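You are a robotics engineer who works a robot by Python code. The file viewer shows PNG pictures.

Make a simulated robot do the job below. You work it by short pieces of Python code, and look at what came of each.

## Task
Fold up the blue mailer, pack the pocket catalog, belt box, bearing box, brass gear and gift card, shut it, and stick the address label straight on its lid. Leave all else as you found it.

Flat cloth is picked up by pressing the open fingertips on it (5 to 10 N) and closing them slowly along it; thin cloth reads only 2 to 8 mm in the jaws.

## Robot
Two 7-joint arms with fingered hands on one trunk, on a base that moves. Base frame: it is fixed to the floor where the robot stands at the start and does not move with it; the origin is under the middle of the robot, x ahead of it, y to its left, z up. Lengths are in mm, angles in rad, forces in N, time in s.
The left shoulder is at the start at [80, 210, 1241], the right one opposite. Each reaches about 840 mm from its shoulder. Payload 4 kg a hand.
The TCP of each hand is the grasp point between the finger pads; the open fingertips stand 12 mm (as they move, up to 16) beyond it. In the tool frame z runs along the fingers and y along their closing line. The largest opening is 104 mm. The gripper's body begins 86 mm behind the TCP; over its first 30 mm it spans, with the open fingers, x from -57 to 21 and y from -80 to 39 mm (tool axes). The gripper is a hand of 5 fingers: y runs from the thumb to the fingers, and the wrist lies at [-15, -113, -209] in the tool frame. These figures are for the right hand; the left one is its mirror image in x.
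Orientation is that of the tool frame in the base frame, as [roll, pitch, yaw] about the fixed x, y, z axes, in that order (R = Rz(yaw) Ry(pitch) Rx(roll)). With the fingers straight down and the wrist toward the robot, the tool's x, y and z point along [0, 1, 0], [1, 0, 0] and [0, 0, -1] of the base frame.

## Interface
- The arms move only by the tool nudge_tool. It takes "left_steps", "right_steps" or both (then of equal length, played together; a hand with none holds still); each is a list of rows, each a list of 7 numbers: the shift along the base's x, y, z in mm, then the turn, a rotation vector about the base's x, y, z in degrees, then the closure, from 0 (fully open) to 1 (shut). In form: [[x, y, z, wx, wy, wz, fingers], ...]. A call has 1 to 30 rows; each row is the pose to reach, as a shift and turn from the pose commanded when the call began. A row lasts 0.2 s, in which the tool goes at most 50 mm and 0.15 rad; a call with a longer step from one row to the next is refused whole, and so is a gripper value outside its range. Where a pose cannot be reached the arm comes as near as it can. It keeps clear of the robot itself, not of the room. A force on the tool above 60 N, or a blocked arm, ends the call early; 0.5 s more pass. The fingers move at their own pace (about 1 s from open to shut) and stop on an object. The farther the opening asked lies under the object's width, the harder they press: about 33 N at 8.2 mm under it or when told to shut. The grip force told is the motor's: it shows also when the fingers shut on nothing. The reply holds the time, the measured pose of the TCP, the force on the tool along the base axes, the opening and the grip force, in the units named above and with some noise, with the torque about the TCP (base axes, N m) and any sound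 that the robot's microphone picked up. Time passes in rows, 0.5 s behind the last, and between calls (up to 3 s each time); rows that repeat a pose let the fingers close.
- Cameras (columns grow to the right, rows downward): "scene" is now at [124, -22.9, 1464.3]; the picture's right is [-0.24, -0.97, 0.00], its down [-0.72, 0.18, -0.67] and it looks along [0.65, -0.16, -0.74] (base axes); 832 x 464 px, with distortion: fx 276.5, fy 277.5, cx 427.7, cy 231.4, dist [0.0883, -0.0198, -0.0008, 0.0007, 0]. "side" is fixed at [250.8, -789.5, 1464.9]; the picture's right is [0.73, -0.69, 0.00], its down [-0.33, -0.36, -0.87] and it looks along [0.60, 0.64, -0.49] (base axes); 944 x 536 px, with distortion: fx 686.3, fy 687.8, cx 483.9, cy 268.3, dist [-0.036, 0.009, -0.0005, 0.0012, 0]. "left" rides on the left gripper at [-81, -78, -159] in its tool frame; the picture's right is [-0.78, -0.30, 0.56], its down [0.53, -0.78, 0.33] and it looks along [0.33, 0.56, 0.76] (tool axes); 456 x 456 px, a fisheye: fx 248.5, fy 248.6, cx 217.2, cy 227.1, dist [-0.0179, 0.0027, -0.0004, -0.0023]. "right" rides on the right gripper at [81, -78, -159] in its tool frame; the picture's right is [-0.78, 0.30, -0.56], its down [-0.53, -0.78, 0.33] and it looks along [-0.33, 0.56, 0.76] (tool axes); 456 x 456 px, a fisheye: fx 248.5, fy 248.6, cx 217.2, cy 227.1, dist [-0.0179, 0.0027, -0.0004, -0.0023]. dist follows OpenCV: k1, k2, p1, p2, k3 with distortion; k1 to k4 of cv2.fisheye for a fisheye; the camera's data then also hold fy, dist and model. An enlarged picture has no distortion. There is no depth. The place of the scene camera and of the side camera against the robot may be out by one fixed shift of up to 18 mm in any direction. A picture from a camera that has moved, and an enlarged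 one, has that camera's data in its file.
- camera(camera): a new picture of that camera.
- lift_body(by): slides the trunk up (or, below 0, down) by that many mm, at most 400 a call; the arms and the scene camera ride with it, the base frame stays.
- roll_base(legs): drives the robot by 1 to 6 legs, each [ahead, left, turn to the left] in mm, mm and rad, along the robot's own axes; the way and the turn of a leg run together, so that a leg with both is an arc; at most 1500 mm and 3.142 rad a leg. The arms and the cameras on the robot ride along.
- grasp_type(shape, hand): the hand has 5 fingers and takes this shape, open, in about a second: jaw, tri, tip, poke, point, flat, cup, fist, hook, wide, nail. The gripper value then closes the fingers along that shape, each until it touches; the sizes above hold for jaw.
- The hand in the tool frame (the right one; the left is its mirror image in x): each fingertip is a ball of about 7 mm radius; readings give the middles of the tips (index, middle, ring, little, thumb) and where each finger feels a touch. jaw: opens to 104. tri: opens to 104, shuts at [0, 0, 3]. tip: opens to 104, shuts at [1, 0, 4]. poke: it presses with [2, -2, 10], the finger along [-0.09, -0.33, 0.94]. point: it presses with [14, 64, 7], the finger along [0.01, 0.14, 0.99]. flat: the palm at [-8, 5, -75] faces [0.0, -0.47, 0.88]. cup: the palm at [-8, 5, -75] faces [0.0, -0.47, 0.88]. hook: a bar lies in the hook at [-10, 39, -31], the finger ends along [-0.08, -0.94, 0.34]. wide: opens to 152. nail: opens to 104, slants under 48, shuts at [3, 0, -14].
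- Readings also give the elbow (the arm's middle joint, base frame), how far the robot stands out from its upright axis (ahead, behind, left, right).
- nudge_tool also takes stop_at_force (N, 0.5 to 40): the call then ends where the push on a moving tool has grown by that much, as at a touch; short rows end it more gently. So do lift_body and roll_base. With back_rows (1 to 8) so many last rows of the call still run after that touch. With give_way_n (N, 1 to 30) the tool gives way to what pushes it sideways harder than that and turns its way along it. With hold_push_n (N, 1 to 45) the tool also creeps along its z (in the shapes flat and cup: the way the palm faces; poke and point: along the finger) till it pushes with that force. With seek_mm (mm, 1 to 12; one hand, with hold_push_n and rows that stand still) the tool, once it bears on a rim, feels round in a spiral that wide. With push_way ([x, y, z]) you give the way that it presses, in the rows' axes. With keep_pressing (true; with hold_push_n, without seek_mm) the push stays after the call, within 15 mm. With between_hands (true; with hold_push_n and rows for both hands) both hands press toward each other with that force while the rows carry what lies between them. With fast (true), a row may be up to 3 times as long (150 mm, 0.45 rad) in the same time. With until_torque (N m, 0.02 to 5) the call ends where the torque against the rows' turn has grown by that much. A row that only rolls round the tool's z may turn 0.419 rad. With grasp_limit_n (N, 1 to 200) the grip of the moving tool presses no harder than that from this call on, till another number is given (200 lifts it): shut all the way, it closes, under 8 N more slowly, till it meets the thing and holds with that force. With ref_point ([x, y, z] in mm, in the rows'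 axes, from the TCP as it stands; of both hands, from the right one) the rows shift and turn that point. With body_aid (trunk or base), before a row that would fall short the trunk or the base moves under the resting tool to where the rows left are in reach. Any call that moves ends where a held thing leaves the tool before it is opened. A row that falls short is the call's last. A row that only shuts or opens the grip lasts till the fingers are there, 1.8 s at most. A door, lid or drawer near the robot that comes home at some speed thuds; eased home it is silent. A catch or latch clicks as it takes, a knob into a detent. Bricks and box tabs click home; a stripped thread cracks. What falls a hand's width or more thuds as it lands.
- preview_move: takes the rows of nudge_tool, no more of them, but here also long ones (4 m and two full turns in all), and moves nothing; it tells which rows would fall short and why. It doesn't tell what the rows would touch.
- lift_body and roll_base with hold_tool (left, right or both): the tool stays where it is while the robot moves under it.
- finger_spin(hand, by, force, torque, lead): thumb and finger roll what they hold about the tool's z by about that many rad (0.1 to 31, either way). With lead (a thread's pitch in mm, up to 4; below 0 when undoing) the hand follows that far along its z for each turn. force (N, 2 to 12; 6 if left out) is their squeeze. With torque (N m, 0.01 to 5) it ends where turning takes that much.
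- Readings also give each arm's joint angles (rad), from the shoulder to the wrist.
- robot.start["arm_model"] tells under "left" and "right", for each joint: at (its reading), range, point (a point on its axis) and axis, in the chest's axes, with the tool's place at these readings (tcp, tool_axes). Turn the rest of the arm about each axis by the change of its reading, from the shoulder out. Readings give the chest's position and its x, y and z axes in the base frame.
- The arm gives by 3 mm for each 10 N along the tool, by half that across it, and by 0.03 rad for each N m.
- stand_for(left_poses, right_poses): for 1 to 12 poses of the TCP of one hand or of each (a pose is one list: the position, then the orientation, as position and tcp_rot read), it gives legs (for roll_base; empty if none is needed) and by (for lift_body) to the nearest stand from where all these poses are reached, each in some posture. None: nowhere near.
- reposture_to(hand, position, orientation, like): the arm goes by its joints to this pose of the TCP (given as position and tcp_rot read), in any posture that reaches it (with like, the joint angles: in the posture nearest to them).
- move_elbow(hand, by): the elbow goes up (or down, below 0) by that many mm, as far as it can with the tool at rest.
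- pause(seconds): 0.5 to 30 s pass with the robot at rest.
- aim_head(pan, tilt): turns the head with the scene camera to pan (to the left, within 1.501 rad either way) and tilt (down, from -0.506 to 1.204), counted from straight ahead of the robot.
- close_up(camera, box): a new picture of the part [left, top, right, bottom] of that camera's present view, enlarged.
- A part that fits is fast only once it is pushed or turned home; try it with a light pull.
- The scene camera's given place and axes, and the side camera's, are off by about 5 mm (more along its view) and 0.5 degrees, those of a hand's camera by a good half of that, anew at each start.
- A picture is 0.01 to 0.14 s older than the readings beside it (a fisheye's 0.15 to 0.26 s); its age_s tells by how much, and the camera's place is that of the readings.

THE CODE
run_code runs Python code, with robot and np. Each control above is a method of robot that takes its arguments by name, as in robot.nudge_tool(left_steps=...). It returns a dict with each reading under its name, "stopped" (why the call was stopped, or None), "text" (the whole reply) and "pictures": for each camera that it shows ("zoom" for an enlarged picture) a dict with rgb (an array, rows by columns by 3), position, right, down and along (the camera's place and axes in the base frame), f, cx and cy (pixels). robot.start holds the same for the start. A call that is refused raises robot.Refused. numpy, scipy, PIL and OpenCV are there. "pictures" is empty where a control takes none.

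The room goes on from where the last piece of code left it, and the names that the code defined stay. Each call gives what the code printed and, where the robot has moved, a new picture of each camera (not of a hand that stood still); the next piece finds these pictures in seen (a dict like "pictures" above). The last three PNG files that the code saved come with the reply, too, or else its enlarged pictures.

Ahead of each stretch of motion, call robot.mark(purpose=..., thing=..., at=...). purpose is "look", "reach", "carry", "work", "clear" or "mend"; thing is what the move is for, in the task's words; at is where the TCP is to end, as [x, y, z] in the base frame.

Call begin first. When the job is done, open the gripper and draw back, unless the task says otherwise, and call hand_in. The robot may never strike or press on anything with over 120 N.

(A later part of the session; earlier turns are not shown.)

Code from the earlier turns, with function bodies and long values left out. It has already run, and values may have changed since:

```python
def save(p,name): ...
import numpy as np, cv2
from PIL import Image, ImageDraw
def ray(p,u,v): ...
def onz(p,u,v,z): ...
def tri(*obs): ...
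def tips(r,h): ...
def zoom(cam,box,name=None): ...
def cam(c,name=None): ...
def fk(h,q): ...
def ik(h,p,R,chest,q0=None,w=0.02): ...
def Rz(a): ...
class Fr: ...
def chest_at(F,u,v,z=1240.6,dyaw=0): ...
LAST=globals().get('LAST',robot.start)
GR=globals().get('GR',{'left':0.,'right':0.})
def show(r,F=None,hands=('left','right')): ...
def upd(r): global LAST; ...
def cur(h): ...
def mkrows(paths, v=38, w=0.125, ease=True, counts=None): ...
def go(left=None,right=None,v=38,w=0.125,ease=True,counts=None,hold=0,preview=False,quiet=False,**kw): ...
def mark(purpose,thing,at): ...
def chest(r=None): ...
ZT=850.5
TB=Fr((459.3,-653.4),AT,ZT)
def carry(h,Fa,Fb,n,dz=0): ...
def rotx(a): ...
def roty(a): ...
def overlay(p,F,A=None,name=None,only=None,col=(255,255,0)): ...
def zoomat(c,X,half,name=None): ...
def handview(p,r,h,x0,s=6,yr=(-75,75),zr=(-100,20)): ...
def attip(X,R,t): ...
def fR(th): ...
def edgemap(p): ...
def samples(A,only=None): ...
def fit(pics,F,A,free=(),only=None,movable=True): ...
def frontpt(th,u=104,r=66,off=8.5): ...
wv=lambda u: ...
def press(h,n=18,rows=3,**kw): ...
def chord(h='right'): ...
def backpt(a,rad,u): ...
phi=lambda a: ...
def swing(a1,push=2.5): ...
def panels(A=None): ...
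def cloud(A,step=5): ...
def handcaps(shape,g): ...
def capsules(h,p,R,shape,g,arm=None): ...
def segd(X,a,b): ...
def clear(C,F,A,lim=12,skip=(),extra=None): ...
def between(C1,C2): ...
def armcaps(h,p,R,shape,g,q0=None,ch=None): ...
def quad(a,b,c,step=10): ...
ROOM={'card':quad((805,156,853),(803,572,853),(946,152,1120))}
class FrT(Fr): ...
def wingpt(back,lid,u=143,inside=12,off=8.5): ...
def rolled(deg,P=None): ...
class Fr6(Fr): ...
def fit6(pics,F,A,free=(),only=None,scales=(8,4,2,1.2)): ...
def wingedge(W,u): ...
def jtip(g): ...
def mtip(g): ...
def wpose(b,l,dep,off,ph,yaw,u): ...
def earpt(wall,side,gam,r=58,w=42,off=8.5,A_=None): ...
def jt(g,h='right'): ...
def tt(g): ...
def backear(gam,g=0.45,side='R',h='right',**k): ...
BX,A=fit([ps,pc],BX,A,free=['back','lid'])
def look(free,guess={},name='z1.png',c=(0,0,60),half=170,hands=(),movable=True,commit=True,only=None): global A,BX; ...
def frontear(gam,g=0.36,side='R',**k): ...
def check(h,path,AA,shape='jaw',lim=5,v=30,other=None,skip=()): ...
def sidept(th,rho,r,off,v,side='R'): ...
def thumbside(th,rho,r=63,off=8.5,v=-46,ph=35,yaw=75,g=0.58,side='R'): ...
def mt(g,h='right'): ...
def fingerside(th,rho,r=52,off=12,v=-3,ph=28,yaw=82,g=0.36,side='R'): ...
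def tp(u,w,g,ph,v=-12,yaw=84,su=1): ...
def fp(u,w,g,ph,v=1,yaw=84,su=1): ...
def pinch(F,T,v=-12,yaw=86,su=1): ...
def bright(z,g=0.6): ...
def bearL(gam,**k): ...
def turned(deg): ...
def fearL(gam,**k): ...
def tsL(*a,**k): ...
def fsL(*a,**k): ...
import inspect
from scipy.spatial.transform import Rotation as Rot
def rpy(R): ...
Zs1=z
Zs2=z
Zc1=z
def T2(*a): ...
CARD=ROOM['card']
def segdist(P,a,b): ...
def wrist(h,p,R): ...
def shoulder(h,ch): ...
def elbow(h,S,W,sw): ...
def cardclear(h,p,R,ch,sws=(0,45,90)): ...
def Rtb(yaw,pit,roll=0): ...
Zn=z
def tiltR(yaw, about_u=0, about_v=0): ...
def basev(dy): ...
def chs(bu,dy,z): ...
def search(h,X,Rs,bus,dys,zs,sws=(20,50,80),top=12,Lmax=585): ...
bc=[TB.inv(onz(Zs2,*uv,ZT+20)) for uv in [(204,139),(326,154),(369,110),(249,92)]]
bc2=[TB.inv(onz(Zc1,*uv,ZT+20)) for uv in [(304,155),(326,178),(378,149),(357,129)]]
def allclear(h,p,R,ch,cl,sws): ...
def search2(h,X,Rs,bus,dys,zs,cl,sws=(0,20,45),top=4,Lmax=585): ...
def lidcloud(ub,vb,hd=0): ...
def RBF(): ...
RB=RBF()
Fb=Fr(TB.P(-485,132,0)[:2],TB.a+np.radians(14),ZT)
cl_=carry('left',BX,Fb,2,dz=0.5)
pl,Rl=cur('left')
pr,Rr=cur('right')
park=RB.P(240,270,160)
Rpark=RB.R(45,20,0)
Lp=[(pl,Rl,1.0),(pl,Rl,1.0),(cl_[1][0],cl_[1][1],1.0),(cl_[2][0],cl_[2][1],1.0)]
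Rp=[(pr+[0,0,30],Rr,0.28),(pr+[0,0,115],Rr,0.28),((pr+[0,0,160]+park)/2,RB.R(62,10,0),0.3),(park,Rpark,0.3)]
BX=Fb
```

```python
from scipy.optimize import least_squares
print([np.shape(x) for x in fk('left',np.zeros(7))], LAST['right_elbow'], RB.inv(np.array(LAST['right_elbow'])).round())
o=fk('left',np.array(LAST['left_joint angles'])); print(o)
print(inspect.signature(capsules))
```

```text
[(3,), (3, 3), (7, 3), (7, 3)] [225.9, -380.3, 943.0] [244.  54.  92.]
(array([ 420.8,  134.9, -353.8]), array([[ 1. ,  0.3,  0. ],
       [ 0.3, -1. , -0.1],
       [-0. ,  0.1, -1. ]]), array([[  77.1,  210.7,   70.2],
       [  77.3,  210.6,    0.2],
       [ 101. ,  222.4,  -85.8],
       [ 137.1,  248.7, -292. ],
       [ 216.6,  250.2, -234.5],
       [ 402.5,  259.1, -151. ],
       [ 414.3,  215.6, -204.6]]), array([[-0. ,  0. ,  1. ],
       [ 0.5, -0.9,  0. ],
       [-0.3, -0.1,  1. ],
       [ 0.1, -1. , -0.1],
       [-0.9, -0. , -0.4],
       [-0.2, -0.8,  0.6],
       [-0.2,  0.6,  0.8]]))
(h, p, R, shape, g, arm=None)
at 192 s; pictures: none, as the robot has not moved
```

```python
RNG={h:np.array(robot.start['arm_model'][h]['range']) for h in('left','right')}
def iksw(h,p,R,ch,sw,q0=None,n=6):
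    c0,cR=ch; pl_=cR.T@(p-c0); Rl_=cR.T@R
    S=shoulder(h,ch); W=wrist(h,p,R); E=elbow(h,S,W,sw)
    if E is None: return None,99,None
    El=cR.T@(E-c0); lo,hi=RNG[h].T
    def f(q):
        a,b,J,_=fk(h,q); return np.r_[a-pl_,200*Rot.from_matrix(b@Rl_.T).as_rotvec(),0.3*(J[3]-El)]
    best=None; rng=np.random.default_rng(0)
    starts=([np.array(q0)] if q0 is not None else [])+[np.array([0.4,0.2,-0.5,1.5,0.5,-1.2,-0.5])]+[rng.uniform(lo*0.5,hi*0.6) for _ in range(n)]
    for s in starts:
        s=np.clip(s,lo+0.01,hi-0.01); o=least_squares(f,s,bounds=(lo,hi),max_nfev=60)
        if best is None or o.cost<best.cost-1: best=o
        if best.cost<3: break
    q=best.x; return q,float(np.sqrt(2*best.cost)),(fk(h,q)[2]@cR.T+c0)
def capsq(h,p,R,shape,g,J): return capsules(h,p,R,shape,g,arm=J)
def capclear(C,cl,n=3):
    d=sorted([(round(float(segdist(cl,a,b).min()-rr)),nm) for nm,a,b,rr in C]); o=[]; 
    for x,nm in d:
        if nm not in [k for _,k in o]: o.append((x,nm))
    return o[:n]
for z in (1240,1340):
  ch=chs(-1125,-10,z)
  for nm,X,R in [('front',TB.P(-1270,130,320),tiltR(-90,25)),('over',TB.P(-1260,260,325),tiltR(-90,20)),('above',TB.P(-1225,400,200),tiltR(-90,10)),('pre',TB.P(-1216,455,90),tiltR(-90,10)),('grasp',TB.P(-1216,455,26),tiltR(-90,10))]:
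    for sw in (30,60,85):
        q,e,J=iksw('left',X,R,ch,sw)
        if q is None: print(z,nm,sw,'far'); continue
        print(z,nm,sw,round(e,1),np.round(q,2).tolist(),TB.inv(J[3]).round(),capclear(capsq('left',X,R,'jaw',0,J),CARD))
```

```text
1240 front 30 0.4 [1.18, 1.23, -0.4, 2.38, 2.01, -1.87, -0.36] [-1557.    76.   271.] [(101, 'ringtip'), (106, 'thumbtip'), (107, 'middletip')]
1240 front 60 0.4 [1.61, 1.48, -0.69, 2.38, 2.18, -1.45, -0.6] [-1615.   -36.   348.] [(101, 'ringtip'), (106, 'thumbtip'), (107, 'middletip')]
1240 front 85 3.4 [1.87, 1.75, -0.83, 2.38, 2.4, -1.16, -0.85] [-1613.  -116.   430.] [(101, 'ringtip'), (106, 'thumbtip'), (107, 'middletip')]
1240 over 30 0.4 [0.84, 1.17, -0.51, 1.94, 1.56, -1.96, -0.64] [-1493.   142.   258.] [(44, 'indextip'), (53, 'middletip'), (54, 'index')]
1240 over 60 0.4 [1.18, 1.45, -0.89, 1.94, 1.85, -1.53, -0.7] [-1578.    81.   342.] [(44, 'indextip'), (53, 'middletip'), (54, 'index')]
1240 over 85 0.4 [1.37, 1.76, -1.14, 1.94, 2.13, -1.2, -0.84] [-1601.    27.   438.] [(44, 'indextip'), (53, 'middletip'), (54, 'index')]
1240 above 30 0.4 [0.59, 1.04, -0.62, 1.35, 1.21, -1.75, -1.06] [-1430.   160.   224.] [(55, 'forearm'), (75, 'camera'), (78, 'elbow')]
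1240 above 60 0.5 [0.82, 1.29, -1.12, 1.35, 1.62, -1.43, -1.01] [-1504.   154.   298.] [(75, 'camera'), (88, 'camarm'), (106, 'forearm')]
1240 above 85 0.5 [0.89, 1.55, -1.48, 1.35, 1.98, -1.17, -1.08] [-1530.   149.   381.] [(75, 'camera'), (88, 'camarm'), (113, 'palm')]
1240 pre 30 0.5 [0.49, 0.97, -0.64, 1.0, 1.12, -1.51, -1.34] [-1404.   157.   206.] [(43, 'forearm'), (53, 'elbow'), (63, 'upperarm')]
1240 pre 60 0.5 [0.67, 1.16, -1.19, 1.0, 1.57, -1.26, -1.28] [-1464.   167.   264.] [(74, 'forearm'), (95, 'camera'), (111, 'elbow')]
1240 pre 85 0.6 [0.71, 1.37, -1.58, 1.0, 1.97, -1.06, -1.33] [-1485.   178.   330.] [(95, 'camera'), (95, 'forearm'), (113, 'camarm')]
1240 grasp 30 0.5 [0.48, 0.89, -0.66, 0.9, 1.11, -1.39, -1.46] [-1397.   144.   189.] [(44, 'forearm'), (50, 'elbow'), (60, 'upperarm')]
1240 grasp 60 0.6 [0.64, 1.07, -1.22, 0.9, 1.56, -1.17, -1.4] [-1453.   159.   241.] [(71, 'forearm'), (101, 'elbow'), (109, 'upperarm')]
1240 grasp 85 0.6 [0.67, 1.26, -1.63, 0.9, 1.98, -0.99, -1.44] [-1473.   177.   299.] [(81, 'forearm'), (120, 'elbow'), (122, 'camera')]
1340 front 30 0.3 [1.49, 0.71, -0.85, 2.54, 1.61, -1.87, -0.79] [-1502.   -32.   254.] [(101, 'ringtip'), (106, 'thumbtip'), (107, 'middletip')]
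1340 front 60 0.3 [1.81, 1.14, -1.21, 2.54, 1.77, -1.38, -0.85] [-1587.  -100.   359.] [(101, 'ringtip'), (106, 'thumbtip'), (107, 'middletip')]
1340 front 85 7.7 [1.87, 1.53, -1.34, 2.54, 1.91, -1.01, -0.9] [-1614.  -121.   474.] [(101, 'ringtip'), (106, 'thumbtip'), (107, 'middletip')]
1340 over 30 0.3 [0.99, 0.84, -0.73, 2.06, 1.35, -1.84, -0.87] [-1483.    73.   279.] [(44, 'indextip'), (53, 'middletip'), (54, 'index')]
1340 over 60 0.4 [1.29, 1.21, -1.16, 2.06, 1.62, -1.4, -0.83] [-1576.    40.   375.] [(44, 'indextip'), (53, 'middletip'), (54, 'index')]
1340 over 85 0.4 [1.4, 1.57, -1.41, 2.06, 1.88, -1.03, -0.9] [-1608.    19.   485.] [(44, 'indextip'), (53, 'middletip'), (54, 'index')]
1340 above 30 0.4 [0.64, 0.85, -0.71, 1.31, 1.12, -1.59, -1.22] [-1426.   122.   280.] [(65, 'forearm'), (75, 'camera'), (88, 'camarm')]
1340 above 60 0.5 [0.85, 1.11, -1.25, 1.31, 1.53, -1.28, -1.14] [-1500.   131.   351.] [(75, 'camera'), (88, 'camarm'), (113, 'palm')]
1340 above 85 0.5 [0.89, 1.37, -1.61, 1.31, 1.9, -1.02, -1.19] [-1526.   145.   432.] [(75, 'camera'), (88, 'camarm'), (113, 'palm')]
1340 pre 30 0.5 [0.46, 0.86, -0.66, 0.82, 1.11, -1.32, -1.53] [-1392.   140.   282.] [(30, 'forearm'), (62, 'elbow'), (72, 'upperarm')]
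1340 pre 60 0.6 [0.61, 1.03, -1.23, 0.82, 1.57, -1.12, -1.48] [-1443.   157.   329.] [(70, 'forearm'), (95, 'camera'), (107, 'elbow')]
1340 pre 85 0.7 [0.64, 1.2, -1.64, 0.82, 2.0, -0.95, -1.53] [-1462.   177.   383.] [(95, 'camera'), (96, 'forearm'), (113, 'camarm')]
1340 grasp 30 0.6 [0.4, 0.84, -0.63, 0.61, 1.14, -1.19, -1.7] [-1377.   140.   278.] [(18, 'forearm'), (50, 'elbow'), (60, 'upperarm')]
1340 grasp 60 0.7 [0.52, 0.96, -1.21, 0.61, 1.63, -1.04, -1.67] [-1418.   157.   313.] [(47, 'forearm'), (81, 'elbow'), (91, 'upperarm')]
1340 grasp 85 0.8 [0.54, 1.09, -1.64, 0.61, 2.07, -0.91, -1.71] [-1433.   178.   353.] [(66, 'forearm'), (102, 'elbow'), (112, 'upperarm')]
at 192 s; pictures: none, as the robot has not moved
```

```python
def onv(p,uu,vv,v):
    o=np.array(p['position'],float); d=ray(p,uu,vv); d=d[1] if isinstance(d,tuple) else d
    lo=TB.inv(o); ld=TB.inv(o+d)-lo; return lo+ld*(v-lo[1])/ld[1]
for vv in (-20,0,20): print('table corner',onv(Zn,207,420,vv).round(), 'far',onv(Zn,57,156,vv).round())
print('leg top?',onv(Zn,200,500,40).round())
wt=48
for nm,b,t in [('love',(208,354),(213,233)),('love2',(172,292),(179,194)),('rack',(352,350),None),('N',(366,325),(359,270)),('letters back',(432,262),(431,160)),('signbox',(705,312),(705,228)),('signbox back',(775,294),(772,217))]:
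    X=TB.inv(onz(Zn,*b,ZT+wt)); print(nm,X.round(), onv(Zn,*t,X[1]).round() if t else '')
print('sign bottom',onv(Zn,618,232,480).round(),'top',onv(Zn,714,2,590).round())
```

```text
table corner [-1283.   -20.    80.] far [-2340.   -20.   113.]
table corner [-1473.    -0.    11.] far [-2666.     0.    48.]
table corner [-1662.    20.   -57.] far [-2991.    20.   -17.]
leg top? [-2179.    40.  -365.]
love [-1569.    26.    48.] [-1336.    26.   232.]
love2 [-1820.    31.    48.] [-1555.    31.   219.]
rack [-1502.   160.    48.] 
N [-1578.   194.    48.] [-1564.   194.   114.]
letters back [-1781.   330.    48.] [-1716.   330.   186.]
signbox [-1421.   536.    48.] [-1406.   536.   148.]
signbox back [-1439.   635.    48.] [-1438.   635.   139.]
sign bottom [-1524.   480.   124.] top [-1465.   590.   371.]
at 192 s; pictures: none, as the robot has not moved
```

```python
pl,Rl=cur('left')
P=[(pl,Rl,0.8),(pl+[0,0,4],Rl,0.62),(pl+[0,0,65],Rl,0.55),(pl+[0,0,130]+BX.D([-15,-15,0]),Rl,0.3)]
mark('clear','blue mailer',P[-1][0])
r=go(left=P,counts=[1,1,2,2])
look(['front','back','lid'],c=(0,30,100),half=220); print(TB.inv(BX.P(0,0,0)).round(1),np.degrees(BX.a-TB.a))
z=zoomat('side',BX.P(-110,0,40),90); Image.fromarray(bright(z)).save('z2.png')
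```

```text
t 193.7 stopped: None
  left tcp [-140.7  -22.2  164.3] F [-0.1 -0.4  0. ] T [0.03, -0.03, 0.03] gap 70.5 grip 0.1 q [0.56, 0.59, -0.46, 1.92, 1.09, -2.0, -0.74]
  right tcp [ 158.3 -244.1  153.8] F [ 0.9 -0.   0.3] T [-0.01, 0.03, -0.02] gap 73.5 grip 0.1 q [1.84, 0.16, -1.04, 2.31, 1.29, -2.02, -0.86]
   | left joints allow a turn about the tool's z of: [2.793, -1.396]
shift [-1.8 -2.7] turn -0.65 {'front': np.float64(92.1), 'back': np.float64(77.0), 'lid': np.float64(9.7)} inliers 0.31
[-481.3  132.     0. ] 19.541307856287087
at 194 s; pictures: scene, left, side, z1.png, z2.png
```

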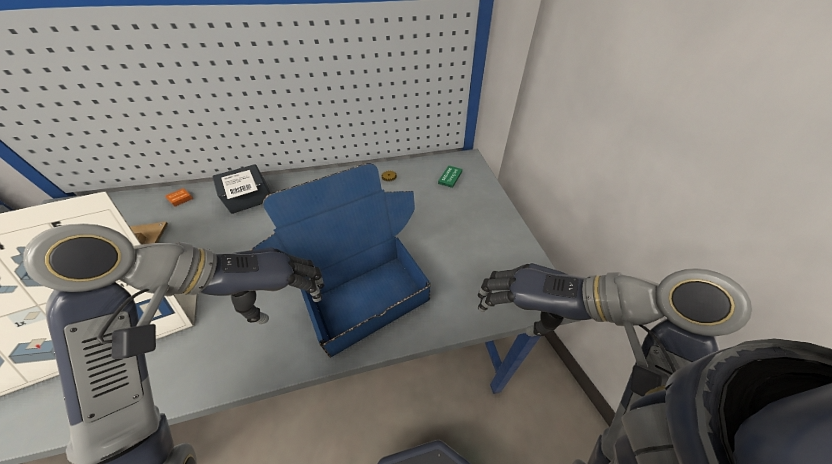

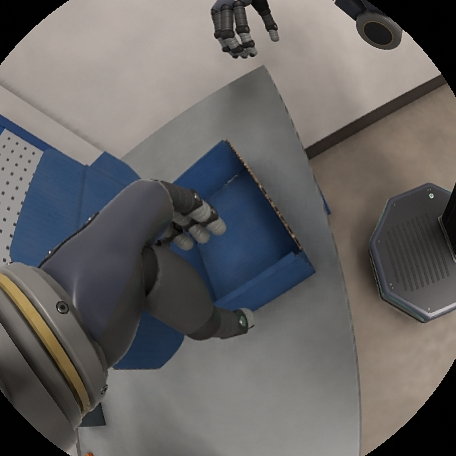

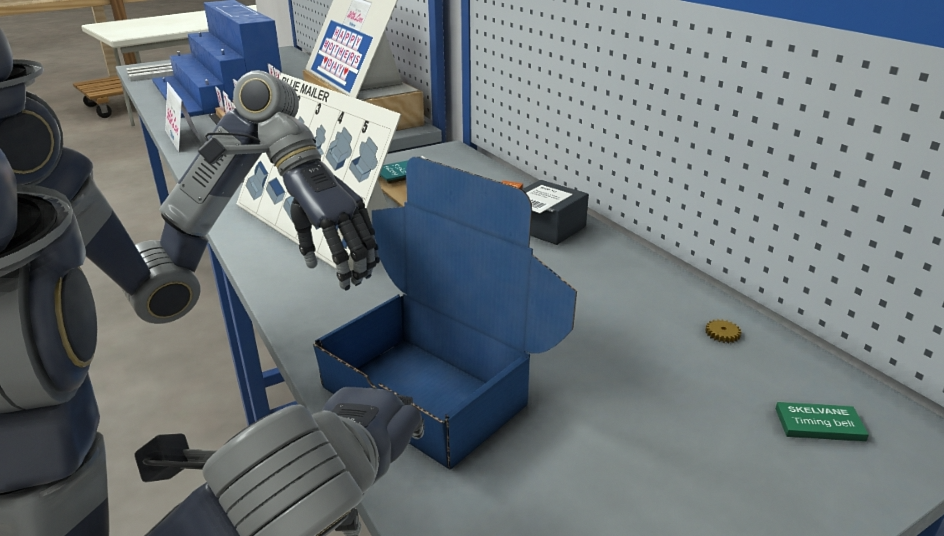

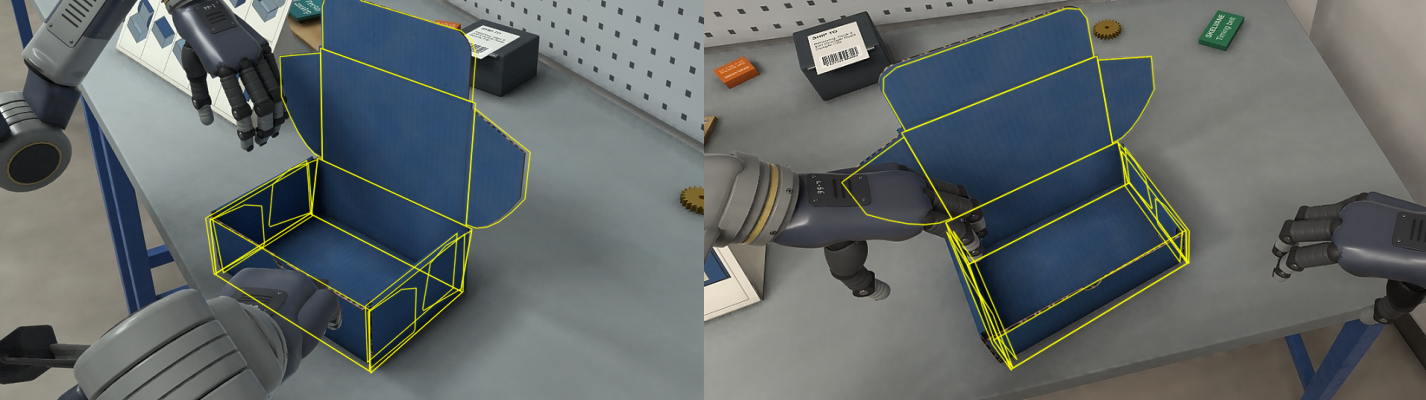

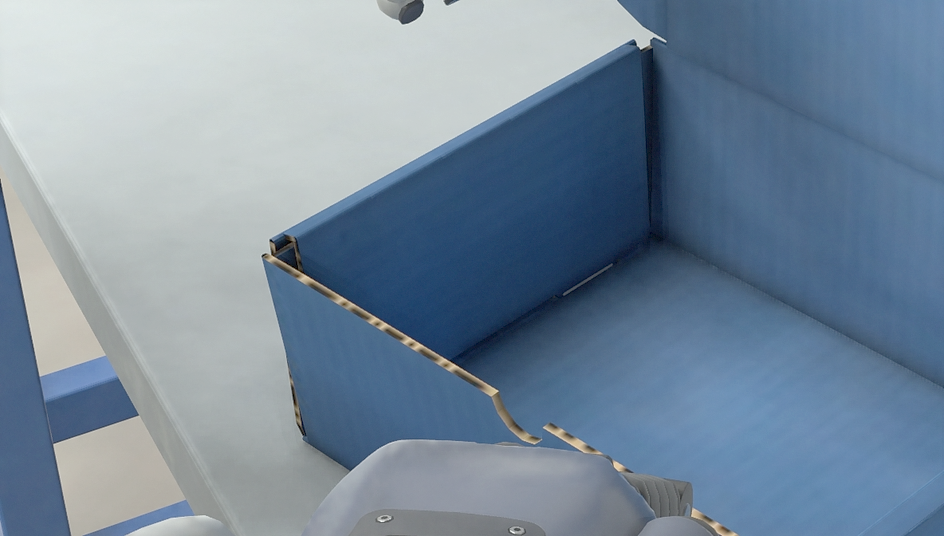

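```python
BX=Fr(BX.P(0,9,0)[:2],BX.a,ZT); A.update(front=85.5,back=85.5,lid=2,sideL=90,sideR=90,rollL=178,rollR=178)
look(['lid'],c=(0,30,100),half=220); look(['lid','front'],c=(0,30,100),half=220); print(TB.inv(BX.P(0,0,0)).round(1),np.degrees(BX.a-TB.a))
SL1=Fr(TB.P(-1125,-185,0)[:2],TB.a+np.radians(-10),ZT)
RB=RBF()
def rel(Ffrom,Fto,X,R): return Fto.P(*Ffrom.inv(X)),Rz(Fto.a-Ffrom.a)@R
Xo,Ro=TB.P(-1265,235,330),tiltR(-90,20)
q,e,J=iksw('left',Xo,Ro,chest_at(TB,-1125,-185,1241,np.radians(-10)),58); print(q.round(2),e,TB.inv(J[3]).round())
Xn,Rn=rel(SL1,RB,Xo,Ro); qo=q
def jpath(h,qa,qb,ch,shape,g,cl,n=8):
    for s in np.linspace(0,1,n+1):
        q=np.array(qa)*(1-s)+np.array(qb)*s; a,b,J,_=fk(h,q); p=ch[0]+ch[1]@a; R=ch[1]@b; J=J@ch[1].T+ch[0]
        print(round(s,2),TB.inv(p).round(),capclear(capsq(h,p,R,shape,g,J),cl))
def boxcloud(F=None,AA=None):
    F=F or BX; return np.vstack([F.P(v) for v in cloud(AA or A).values()])
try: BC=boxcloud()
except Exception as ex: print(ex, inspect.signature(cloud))
jpath('left',LAST['left_joint angles'],qo,chest(),'jaw',0.3,np.vstack([CARD,BC]))
```

```text
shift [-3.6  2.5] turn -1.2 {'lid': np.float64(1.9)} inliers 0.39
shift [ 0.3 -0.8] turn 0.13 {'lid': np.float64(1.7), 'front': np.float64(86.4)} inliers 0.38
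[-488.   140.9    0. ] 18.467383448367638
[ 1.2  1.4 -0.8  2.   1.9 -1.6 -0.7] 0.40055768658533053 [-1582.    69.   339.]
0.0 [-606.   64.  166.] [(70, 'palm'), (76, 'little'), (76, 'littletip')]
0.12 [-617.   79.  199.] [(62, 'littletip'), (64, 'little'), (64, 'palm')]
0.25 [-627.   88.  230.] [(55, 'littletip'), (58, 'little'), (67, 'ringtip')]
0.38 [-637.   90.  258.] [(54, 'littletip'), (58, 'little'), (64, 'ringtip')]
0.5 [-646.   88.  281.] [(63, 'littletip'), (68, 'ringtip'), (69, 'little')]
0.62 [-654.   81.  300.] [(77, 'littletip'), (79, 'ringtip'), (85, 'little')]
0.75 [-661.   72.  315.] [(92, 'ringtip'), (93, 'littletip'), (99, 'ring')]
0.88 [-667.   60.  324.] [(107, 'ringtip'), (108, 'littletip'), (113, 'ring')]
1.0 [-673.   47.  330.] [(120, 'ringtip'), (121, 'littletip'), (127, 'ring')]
at 194 s; pictures: z1.png
```

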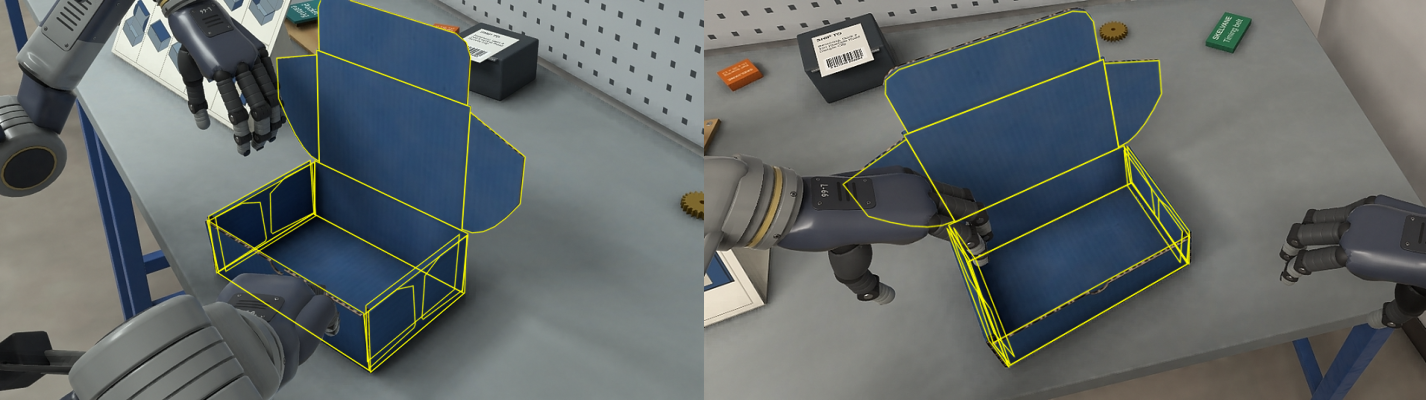

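```python
def legto(Fa,Fb):
    d=Fb.P(0,0,0)[:2]-Fa.P(0,0,0)[:2]; dth=(Fb.a-Fa.a+np.pi)%(2*np.pi)-np.pi
    a=-(Fa.a+dth/2); d=np.array([[np.cos(a),-np.sin(a)],[np.sin(a),np.cos(a)]])@d
    if abs(dth)>1e-6: d=d*(dth/2)/np.sin(dth/2)
    return [float(d[0]),float(d[1]),float(dth)]
def along(Fa,leg,s):
    dth=leg[2]*s; k=1 if abs(dth)<1e-6 else np.sin(dth/2)/(dth/2); a=Fa.a+dth/2
    d=np.array([[np.cos(a),-np.sin(a)],[np.sin(a),np.cos(a)]])@np.array(leg[:2])*s*k
    return Fr(Fa.P(0,0,0)[:2]+d,Fa.a+dth,ZT)
def capsat(h,q,ch,shape='jaw',g=None):
    a,b,J,_=fk(h,np.array(q)); return capsq(h,ch[0]+ch[1]@a,ch[1]@b,shape,GR[h] if g is None else g,J@ch[1].T+ch[0])
def chF(F,z): 
    p=F.P(0,-2,0); p[2]=z; return p,Rz(F.a)
def drivecheck(Fs,qs,z,cl,n=10):
    for Fa,Fb in zip(Fs[:-1],Fs[1:]):
        leg=legto(Fa,Fb)
        for s in np.linspace(0,1,n+1)[1:]:
            F=along(Fa,leg,s); o=TB.inv(F.P(0,0,0))
            print(o[:2].round(),round(np.degrees(F.a-TB.a)),{h:capclear(capsat(h,q,chF(F,z)),cl,1)[0] for h,q in qs.items()},'body',round(-max(TB.inv(F.P(x,y,0))[1] for x,y in[(-85,145),(85,145),(-130,60),(130,60)])))
SL1=Fr(TB.P(-1120,-190,0)[:2],TB.a+np.radians(-10),ZT)
drivecheck([RB,SL1],{'left':qo,'right':LAST['right_joint angles']},1241,np.vstack([CARD,BC]),n=14)
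print(legto(RB,SL1))
```

```text
[-512. -331.] -1 {'left': (129, 'ringtip'), 'right': (126, 'ringtip')} body 185
[-560. -323.] -1 {'left': (147, 'ringtip'), 'right': (112, 'ringtip')} body 176
[-607. -316.] -2 {'left': (162, 'middletip'), 'right': (101, 'ringtip')} body 167
[-654. -307.] -3 {'left': (180, 'middletip'), 'right': (91, 'middletip')} body 158
[-701. -298.] -4 {'left': (194, 'ringtip'), 'right': (82, 'middletip')} body 148
[-748. -288.] -4 {'left': (176, 'ringtip'), 'right': (77, 'middletip')} body 137
[-795. -278.] -5 {'left': (158, 'ringtip'), 'right': (74, 'middletip')} body 126
[-842. -267.] -6 {'left': (140, 'ringtip'), 'right': (72, 'thumbtip')} body 114
[-889. -256.] -6 {'left': (122, 'ringtip'), 'right': (75, 'thumbtip')} body 102
[-935. -244.] -7 {'left': (104, 'ringtip'), 'right': (80, 'little')} body 89
[-982. -231.] -8 {'left': (87, 'thumbtip'), 'right': (79, 'little')} body 76
[-1028.  -218.] -9 {'left': (70, 'thumbtip'), 'right': (97, 'little')} body 62
[-1074.  -204.] -9 {'left': (57, 'thumbtip'), 'right': (120, 'palm')} body 47
[-1120.  -190.] -10 {'left': (52, 'thumbtip'), 'right': (124, 'ringtip')} body 32
[89.96150636931694, 666.7610179892629, -0.17486378305677253]
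at 194 s; pictures: none, as the robot has not moved
```

```python
def repost(h,X,R,q=None):
    kw={'like':[float(x) for x in q]} if q is not None else {}
    r=upd(robot.reposture_to(hand=h,position=[float(x) for x in X],orientation=rpy(R),**kw)); return r
def drive(*Fs,**kw):
    global RB
    legs=[]; Fa=RBF()
    for F in Fs: legs.append(legto(Fa,F)); Fa=F
    r=upd(robot.roll_base(legs=legs,**kw)); RB=RBF(); print('base',TB.inv(RB.P(0,0,0)).round(1),round(np.degrees(RB.a-TB.a),1),r['stopped'],'t',r['t']); return r
mark('reach','pocket catalog',TB.P(-1216,455,26))
r=repost('left',Xn,Rn,qo); show(r,TB)
if not r['stopped']:
    r=drive(SL1); show(r,TB); print(r['text'][-600:])
```

```text
t 196.0 stopped: None
  left tcp [-676.4   53.5  330. ] F [ 0.9 -0.8  0.7] T [0.03, 0.02, 0.02] gap 71.4 grip 0.1 q [1.2, 1.42, -0.83, 2.0, 1.87, -1.59, -0.66]
  right tcp [-247.2  -37.5  154.5] F [-0.1 -0.2 -0.4] T [0.01, 0.01, 0.01] gap 73.5 grip 0.0 q [1.85, 0.16, -1.05, 2.31, 1.29, -2.01, -0.86]
base [-1134.5  -190.4     0. ] -9.8 None t 200.4
t 200.4 stopped: None
  left tcp [-1277.4   230.5   329.9] F [ 0.   0.4 -0.3] T [-0.04, 0.03, 0.01] gap 71.4 grip 0.0 q [1.2, 1.42, -0.82, 2.0, 1.87, -1.59, -0.66]
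  right tcp [-869.1   69.3  155.4] F [ 0.2  0.2 -0.3] T [-0.02, -0.0, 0.0] gap 73.5 grip 0.1 q [1.85, 0.16, -1.05, 2.31, 1.29, -2.01, -0.86]
e: [0.0, 0.02, 0.0]
right_finger_gap: 73.5
right_grip_force: 0.1
right_shape: jaw
right_fingertips: [[5.9, 43.2, 3.9], [-11.7, 44.1, 4.4], [-28.0, 44.1, 0.3], [-41.8, 44.5, -13.1], [-0.2, -44.3, 3.3]]
right_joint angles: [1.85, 0.162, -1.054, 2.314, 1.286, -2.014, -0.862]
right_elbow: [461.2, 247.1, 941.0]
trunk travel left (down, up): [-617.0, 223.0]
robot x, y, heading: [501.9, 496.2, -0.374]
stands out: [443.0, 270.0, 566.0, 409.0]
chest position: [504.2, 495.5, 1242.0]
chest axes: [[0.9304, -0.3666, -0.0016], [0.3666, 0.9304, -0.0009], [0.0019, 0.0003, 1.0]]
head pan, tilt: [-0.239, 0.836]
at 200 s; pictures: scene, right, left, side
```

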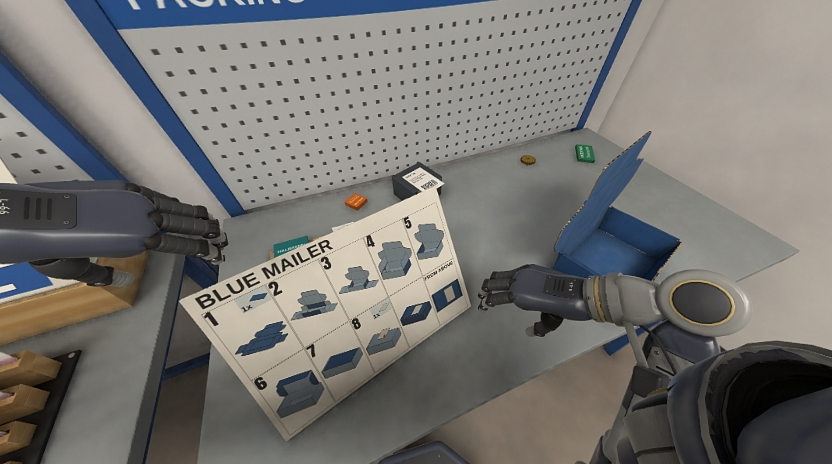

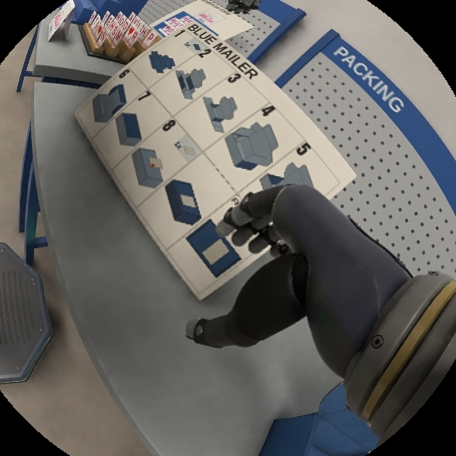

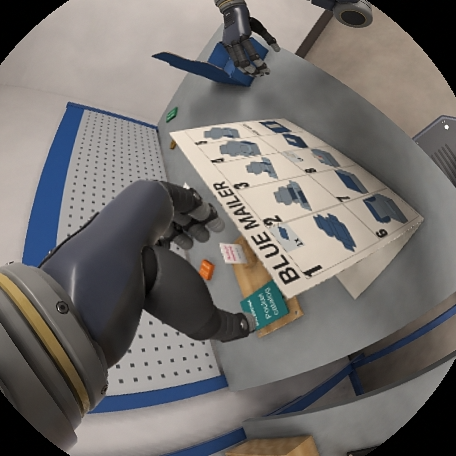

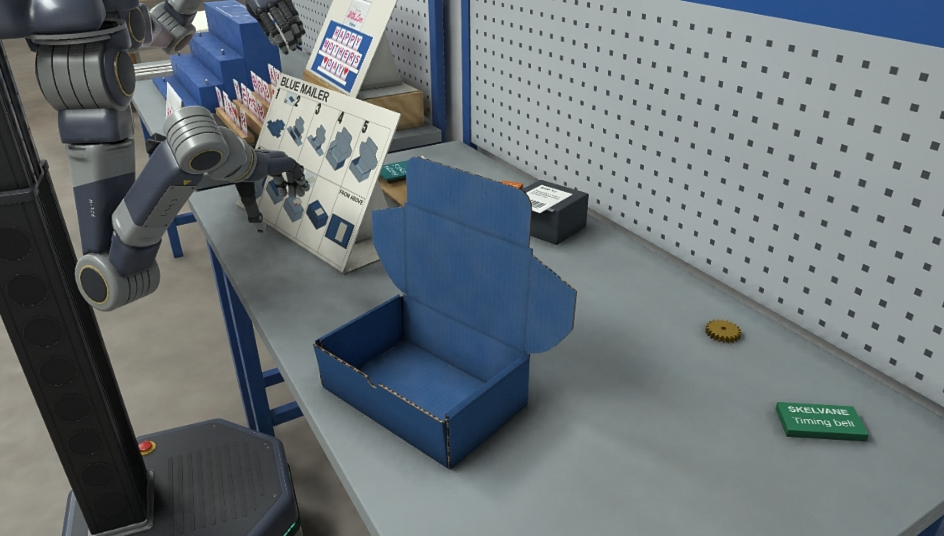

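```python
Zh=zoomat('left',TB.P(-1190,460,35),130); Image.fromarray(Zh['rgb']).resize((912,912),Image.BICUBIC).save('z1.png')
Zc=zoomat('scene',TB.P(-1170,490,40),130); save(Zc,'z2.png')
Zs=zoom('side',[0,380,330,536]); Image.fromarray(bright(Zs)).save('z3.png')
print(Zh['rgb'].shape)
```

```text
(456, 456, 3)
at 200 s; pictures: z1.png, z2.png, z3.png
```

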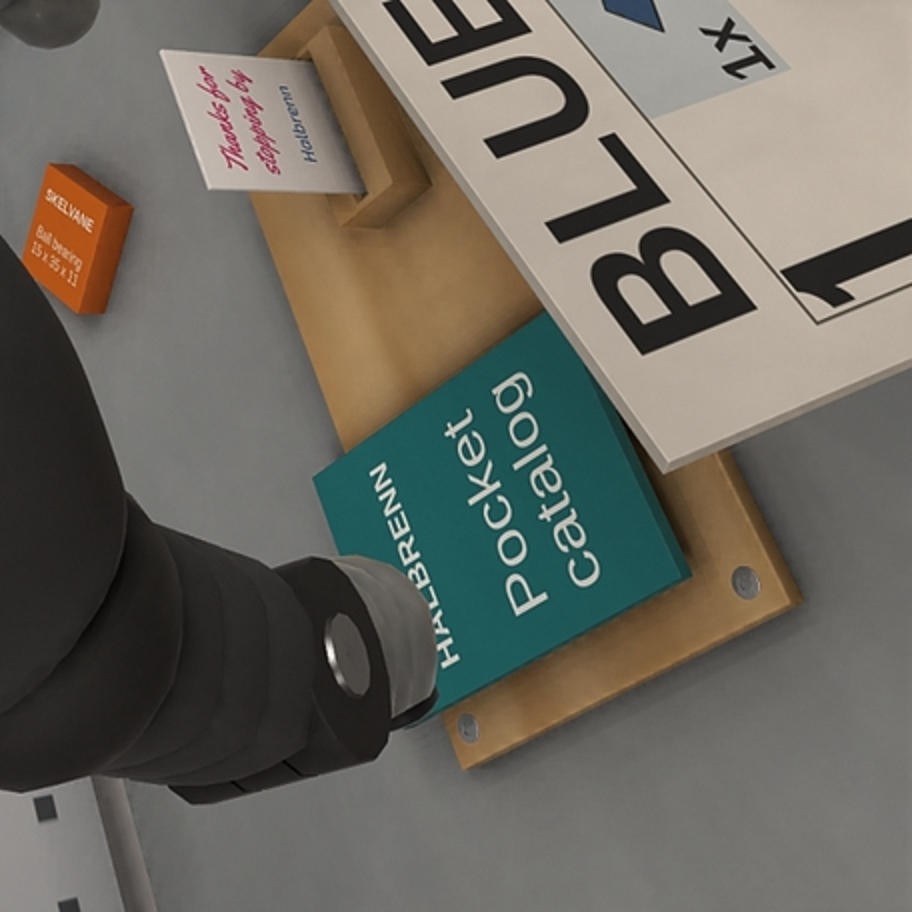

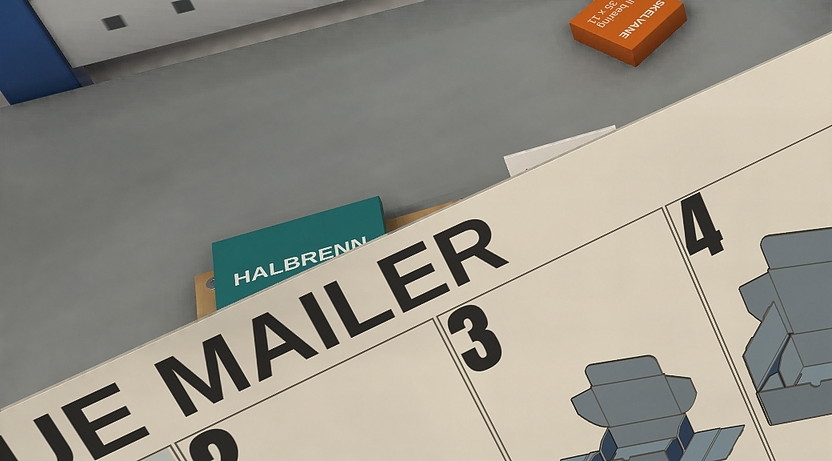

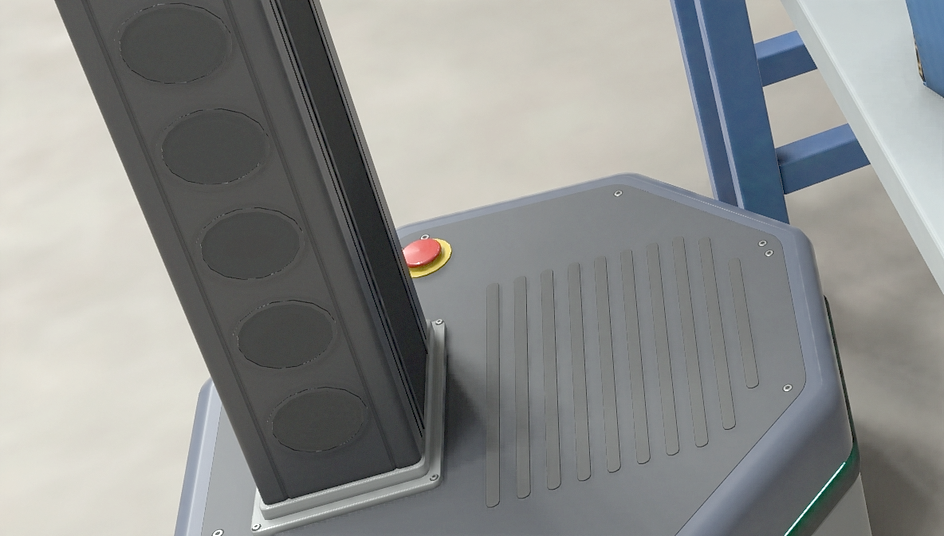

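```python
def H(u,v): return (Zh,u/2-0.25,v/2-0.25)
def T3(nm,*a):
    X,e=tri(*a); print(nm,TB.inv(X).round(1),e); return TB.inv(X)
T3('cat BR',H(313,479),(Zc,380,197),(Zs1,562,201))
T3('cat BR 2',H(313,479),(Zs1,562,201))
T3('cat BR 3',(Zc,380,197),(Zs1,562,201))
T3('cat BL',(Zc,213,242),(Zs1,467,138))
T3('gift TL',H(209,190),(Zc,503,156),(Zs1,483,124))
T3('gift TR',H(161,50),(Zc,615,126),(Zs1,553,169))
T3('gift BL',H(365,193),(Zs1,483,296))
T3('bear F',H(133,209),(Zc,637,66))
T3('card TL',H(668,468),(cam('side'),279,73))
for w in (28,32,36):
    print(w,[TB.inv(onz(*H(*uv),ZT+w)).round().tolist() for uv in [(313,479),(679,576),(568,338),(545,312),(441,711)]])
print('board',[TB.inv(onz(*H(*uv),ZT+10)).round().tolist() for uv in [(463,768),(794,601),(251,195)]])
print('holder',[TB.inv(onz(*H(*uv),ZT+30)).round().tolist() for uv in [(339,227),(393,185),(327,25),(296,48)]])
print('column',[RB.inv(onz(Zs,*uv,235)).round().tolist() for uv in [(421,467),(428,352),(264,505)]],'base',[RB.inv(onz(Zs,*uv,215)).round().tolist() for uv in [(617,172),(800,230),(838,410)]])
Image.fromarray(np.zeros((8,8,3),np.uint8)).save('z1.png')
```

```text
cat BR [-1183.2   531.2    24.9] [3.6, 2.8, 1.2]
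cat BR 2 [-1184.5   530.5    24.1] [2.2, 2.2]
cat BR 3 [-1181.5   531.     27.4] [0.7, 0.7]
cat BL [-1265.8   532.     27.9] [1.4, 1.4]
gift TL [-1112.    463.3    92.9] [3.5, 3.5, 0.5]
gift TR [-1056.7   462.8    92.6] [3.5, 2.9, 0.8]
gift BL [-1112.8   458.5    24.2] [1.9, 1.9]
bear F [-1026.3   611.2    -7.2] [2.8, 2.8]
card TL [-1305.9   226.7   265.4] [0.0, 0.0]
28 [[-1187.0, 523.0, 28.0], [-1270.0, 402.0, 28.0], [-1198.0, 402.0, 28.0], [-1187.0, 405.0, 28.0], [-1271.0, 505.0, 28.0]]
32 [[-1188.0, 519.0, 32.0], [-1271.0, 399.0, 32.0], [-1199.0, 399.0, 32.0], [-1188.0, 402.0, 32.0], [-1271.0, 501.0, 32.0]]
36 [[-1190.0, 515.0, 36.0], [-1271.0, 396.0, 36.0], [-1200.0, 396.0, 36.0], [-1190.0, 399.0, 36.0], [-1272.0, 497.0, 36.0]]
board [[-1285.0, 522.0, 10.0], [-1286.0, 383.0, 10.0], [-1074.0, 521.0, 10.0]]
holder [[-1120.0, 468.0, 30.0], [-1122.0, 439.0, 30.0], [-1056.0, 438.0, 30.0], [-1054.0, 455.0, 30.0]]
column [[51.0, -74.0, -616.0], [-77.0, -73.0, -616.0], [45.0, -186.0, -616.0]] base [[-281.0, 85.0, -636.0], [-133.0, 239.0, -636.0], [97.0, 242.0, -636.0]]
at 200 s; pictures: z1.png
```

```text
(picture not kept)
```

```python
CARD=ROOM['card']=np.vstack([CARD,CARD+TB.D([-14,0,0])])
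def chk(h,path,cl,shape='jaw',lim=30,v=38,ch=None,q=None,other=None):
    out=mkrows({h:path},v=v)[h]; q=np.array(LAST[h+'_joint angles']) if q is None else q; ch=ch or chest(); worst=(999,''); ok=True
    for a,b,c in out:
        q,e1,e2,J=ik(h,a,b,ch,q); C=capsq(h,a,b,shape,c,J); cc=capclear(C,cl,2); worst=min(worst,cc[0])
        lo,hi=RNG[h].T; m=np.minimum(q-lo,hi-q)
        o=between(C,other) if other else None
        if cc[0][0]<lim or e1>2 or e2>1.5 or (o and o[0]<20): print(TB.inv(a).round(),cc,round(e1),round(e2),o)
        if e1>4 or e2>2: ok=False
    print('rows',len(out),'worst',worst,'end q',np.round(q,2).tolist(),'elbow',TB.inv(J[3]).round()); return ok,worst[0]
Rg=tiltR(-90,0)
P=[(TB.P(-1250,360,305),tiltR(-90,14),0.1),(TB.P(-1230,445,200),tiltR(-90,5),0.0),(TB.P(-1227,463,75),Rg,0.0)]
ok,w_=chk('left',P,CARD)
if ok and w_>25:
    r=go(left=P,quiet=True); show(r,TB,hands=('left',)); print(TB.inv(np.array(r['left_elbow'])).round())
    pl=cam('left'); Zh=zoomat('left',TB.P(-1227,463,27),95); Image.fromarray(Zh['rgb']).resize((912,912),Image.BICUBIC).save('z1.png')
```

```text
rows 12 worst (45, 'indextip') end q [0.47, 1.28, -1.25, 0.57, 1.78, -1.36, -1.42] elbow [-1430.   191.   299.]
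t 203.3 stopped: None
  left tcp [-1223.7   462.     72.9] F [-0.6 -0.2 -0.4] T [0.02, 0.01, 0.01] gap 97.7 grip 0.0 q [0.47, 1.24, -1.12, 0.6, 1.66, -1.4, -1.4]
   | left joints allow a turn about the tool's z of: [0.349, -3.316]
[-1426.   188.   283.]
at 204 s; pictures: scene, left, side, z1.png
```

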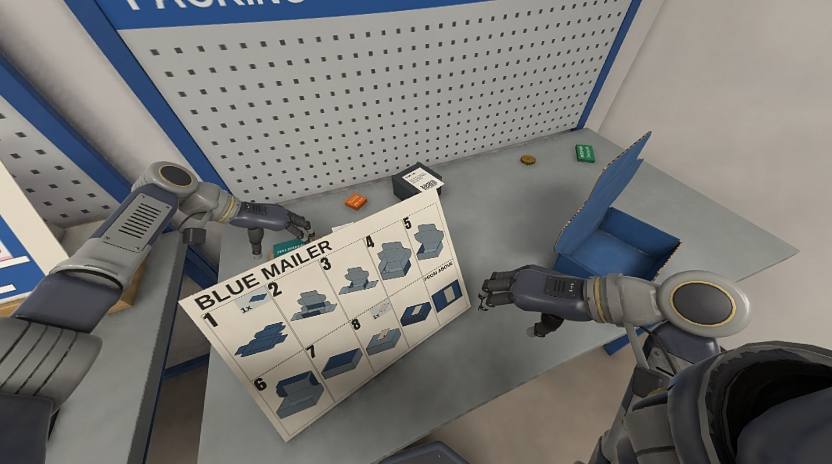

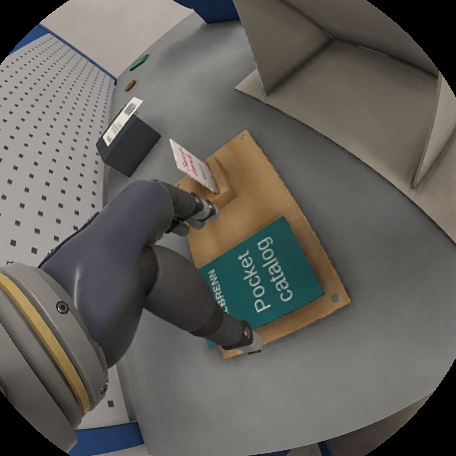

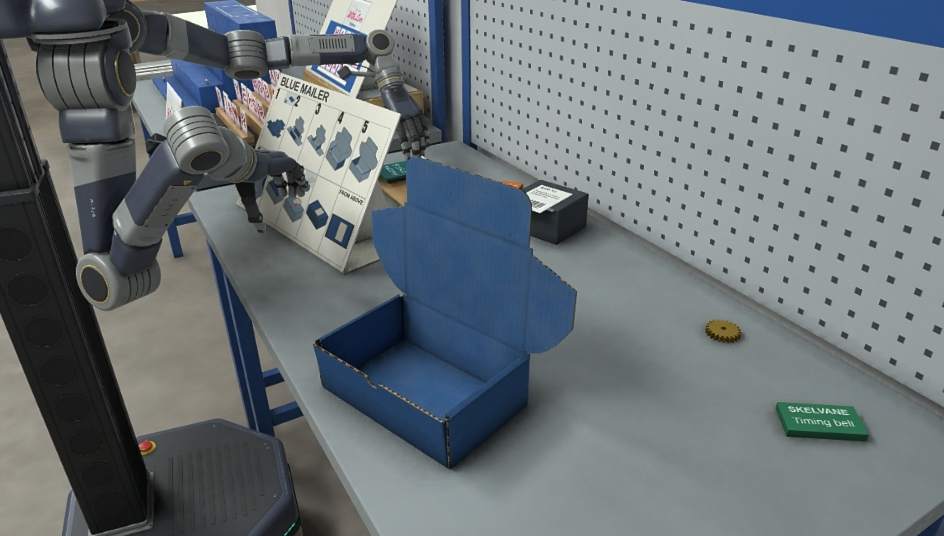

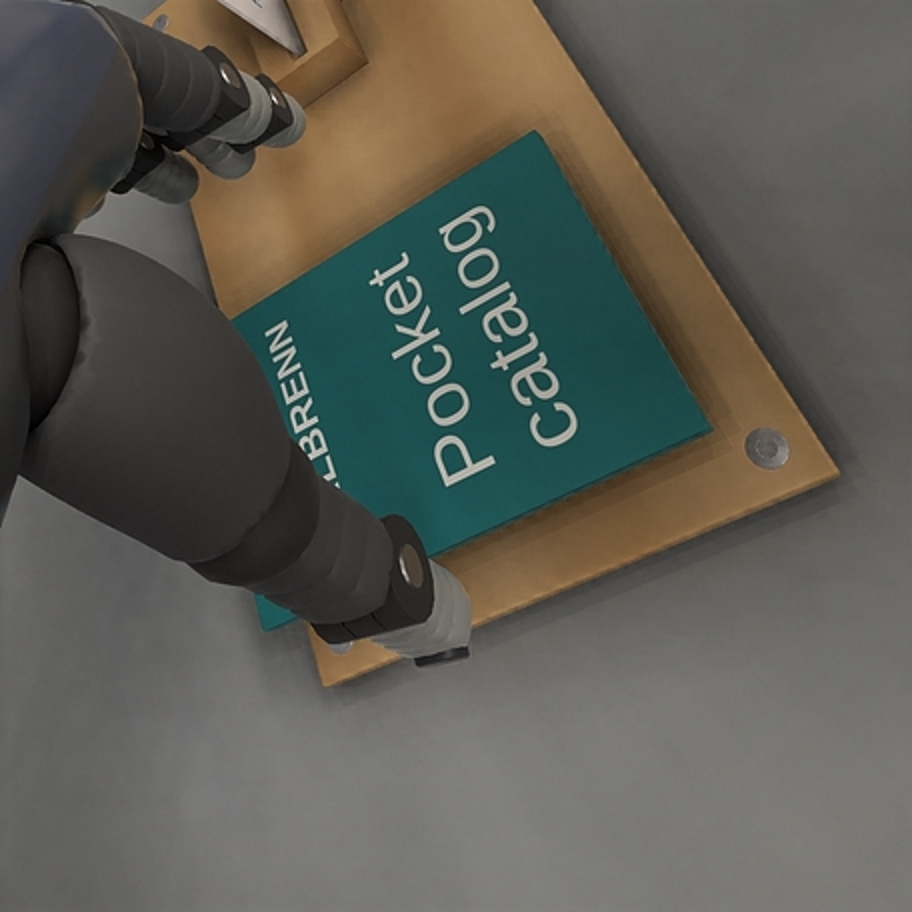

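```python
for w in (22,25,28,32):
    print(w,[TB.inv(onz(*H(*uv),ZT+w)).round(1).tolist() for uv in [(528,131),(705,427),(260,626),(232,319)]])
print('board',[TB.inv(onz(*H(*uv),ZT+10)).round().tolist() for uv in [(324,685),(836,472)]])
Zg=zoomat('left',TB.P(-1085,462,55),70); Image.fromarray(Zg['rgb']).resize((912,912),Image.BICUBIC).save('z1.png')
Zs=zoom('side',[375,130,455,190]); save(Zs,'z2.png')
print(LAST['left_fingertips'],[TB.inv(t).round(1).tolist() for t in tips(LAST,'left')])
```

```text
22 [[-1181.6, 405.4, 22.0], [-1267.3, 404.9, 22.0], [-1265.3, 531.0, 22.0], [-1181.4, 512.6, 22.0]]
25 [[-1183.3, 405.1, 25.0], [-1267.8, 404.6, 25.0], [-1265.8, 528.8, 25.0], [-1183.2, 510.7, 25.0]]
28 [[-1185.0, 404.7, 28.0], [-1268.3, 404.2, 28.0], [-1266.3, 526.7, 28.0], [-1184.9, 508.8, 28.0]]
32 [[-1187.3, 404.3, 32.0], [-1269.0, 403.8, 32.0], [-1267.1, 523.9, 32.0], [-1187.2, 506.3, 32.0]]
board [[-1283.0, 524.0, 10.0], [-1284.0, 388.0, 10.0]]
[[-5.6, 57.6, 3.4], [11.4, 58.7, 3.2], [28.5, 59.8, -0.2], [42.6, 57.3, -18.7], [0.4, -60.4, 0.7]] [[-1166.1, 456.5, 69.7], [-1165.0, 473.5, 69.8], [-1163.9, 490.6, 73.2], [-1166.5, 504.7, 91.7], [-1284.1, 462.3, 72.0]]
at 207 s; pictures: z1.png, z2.png
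```

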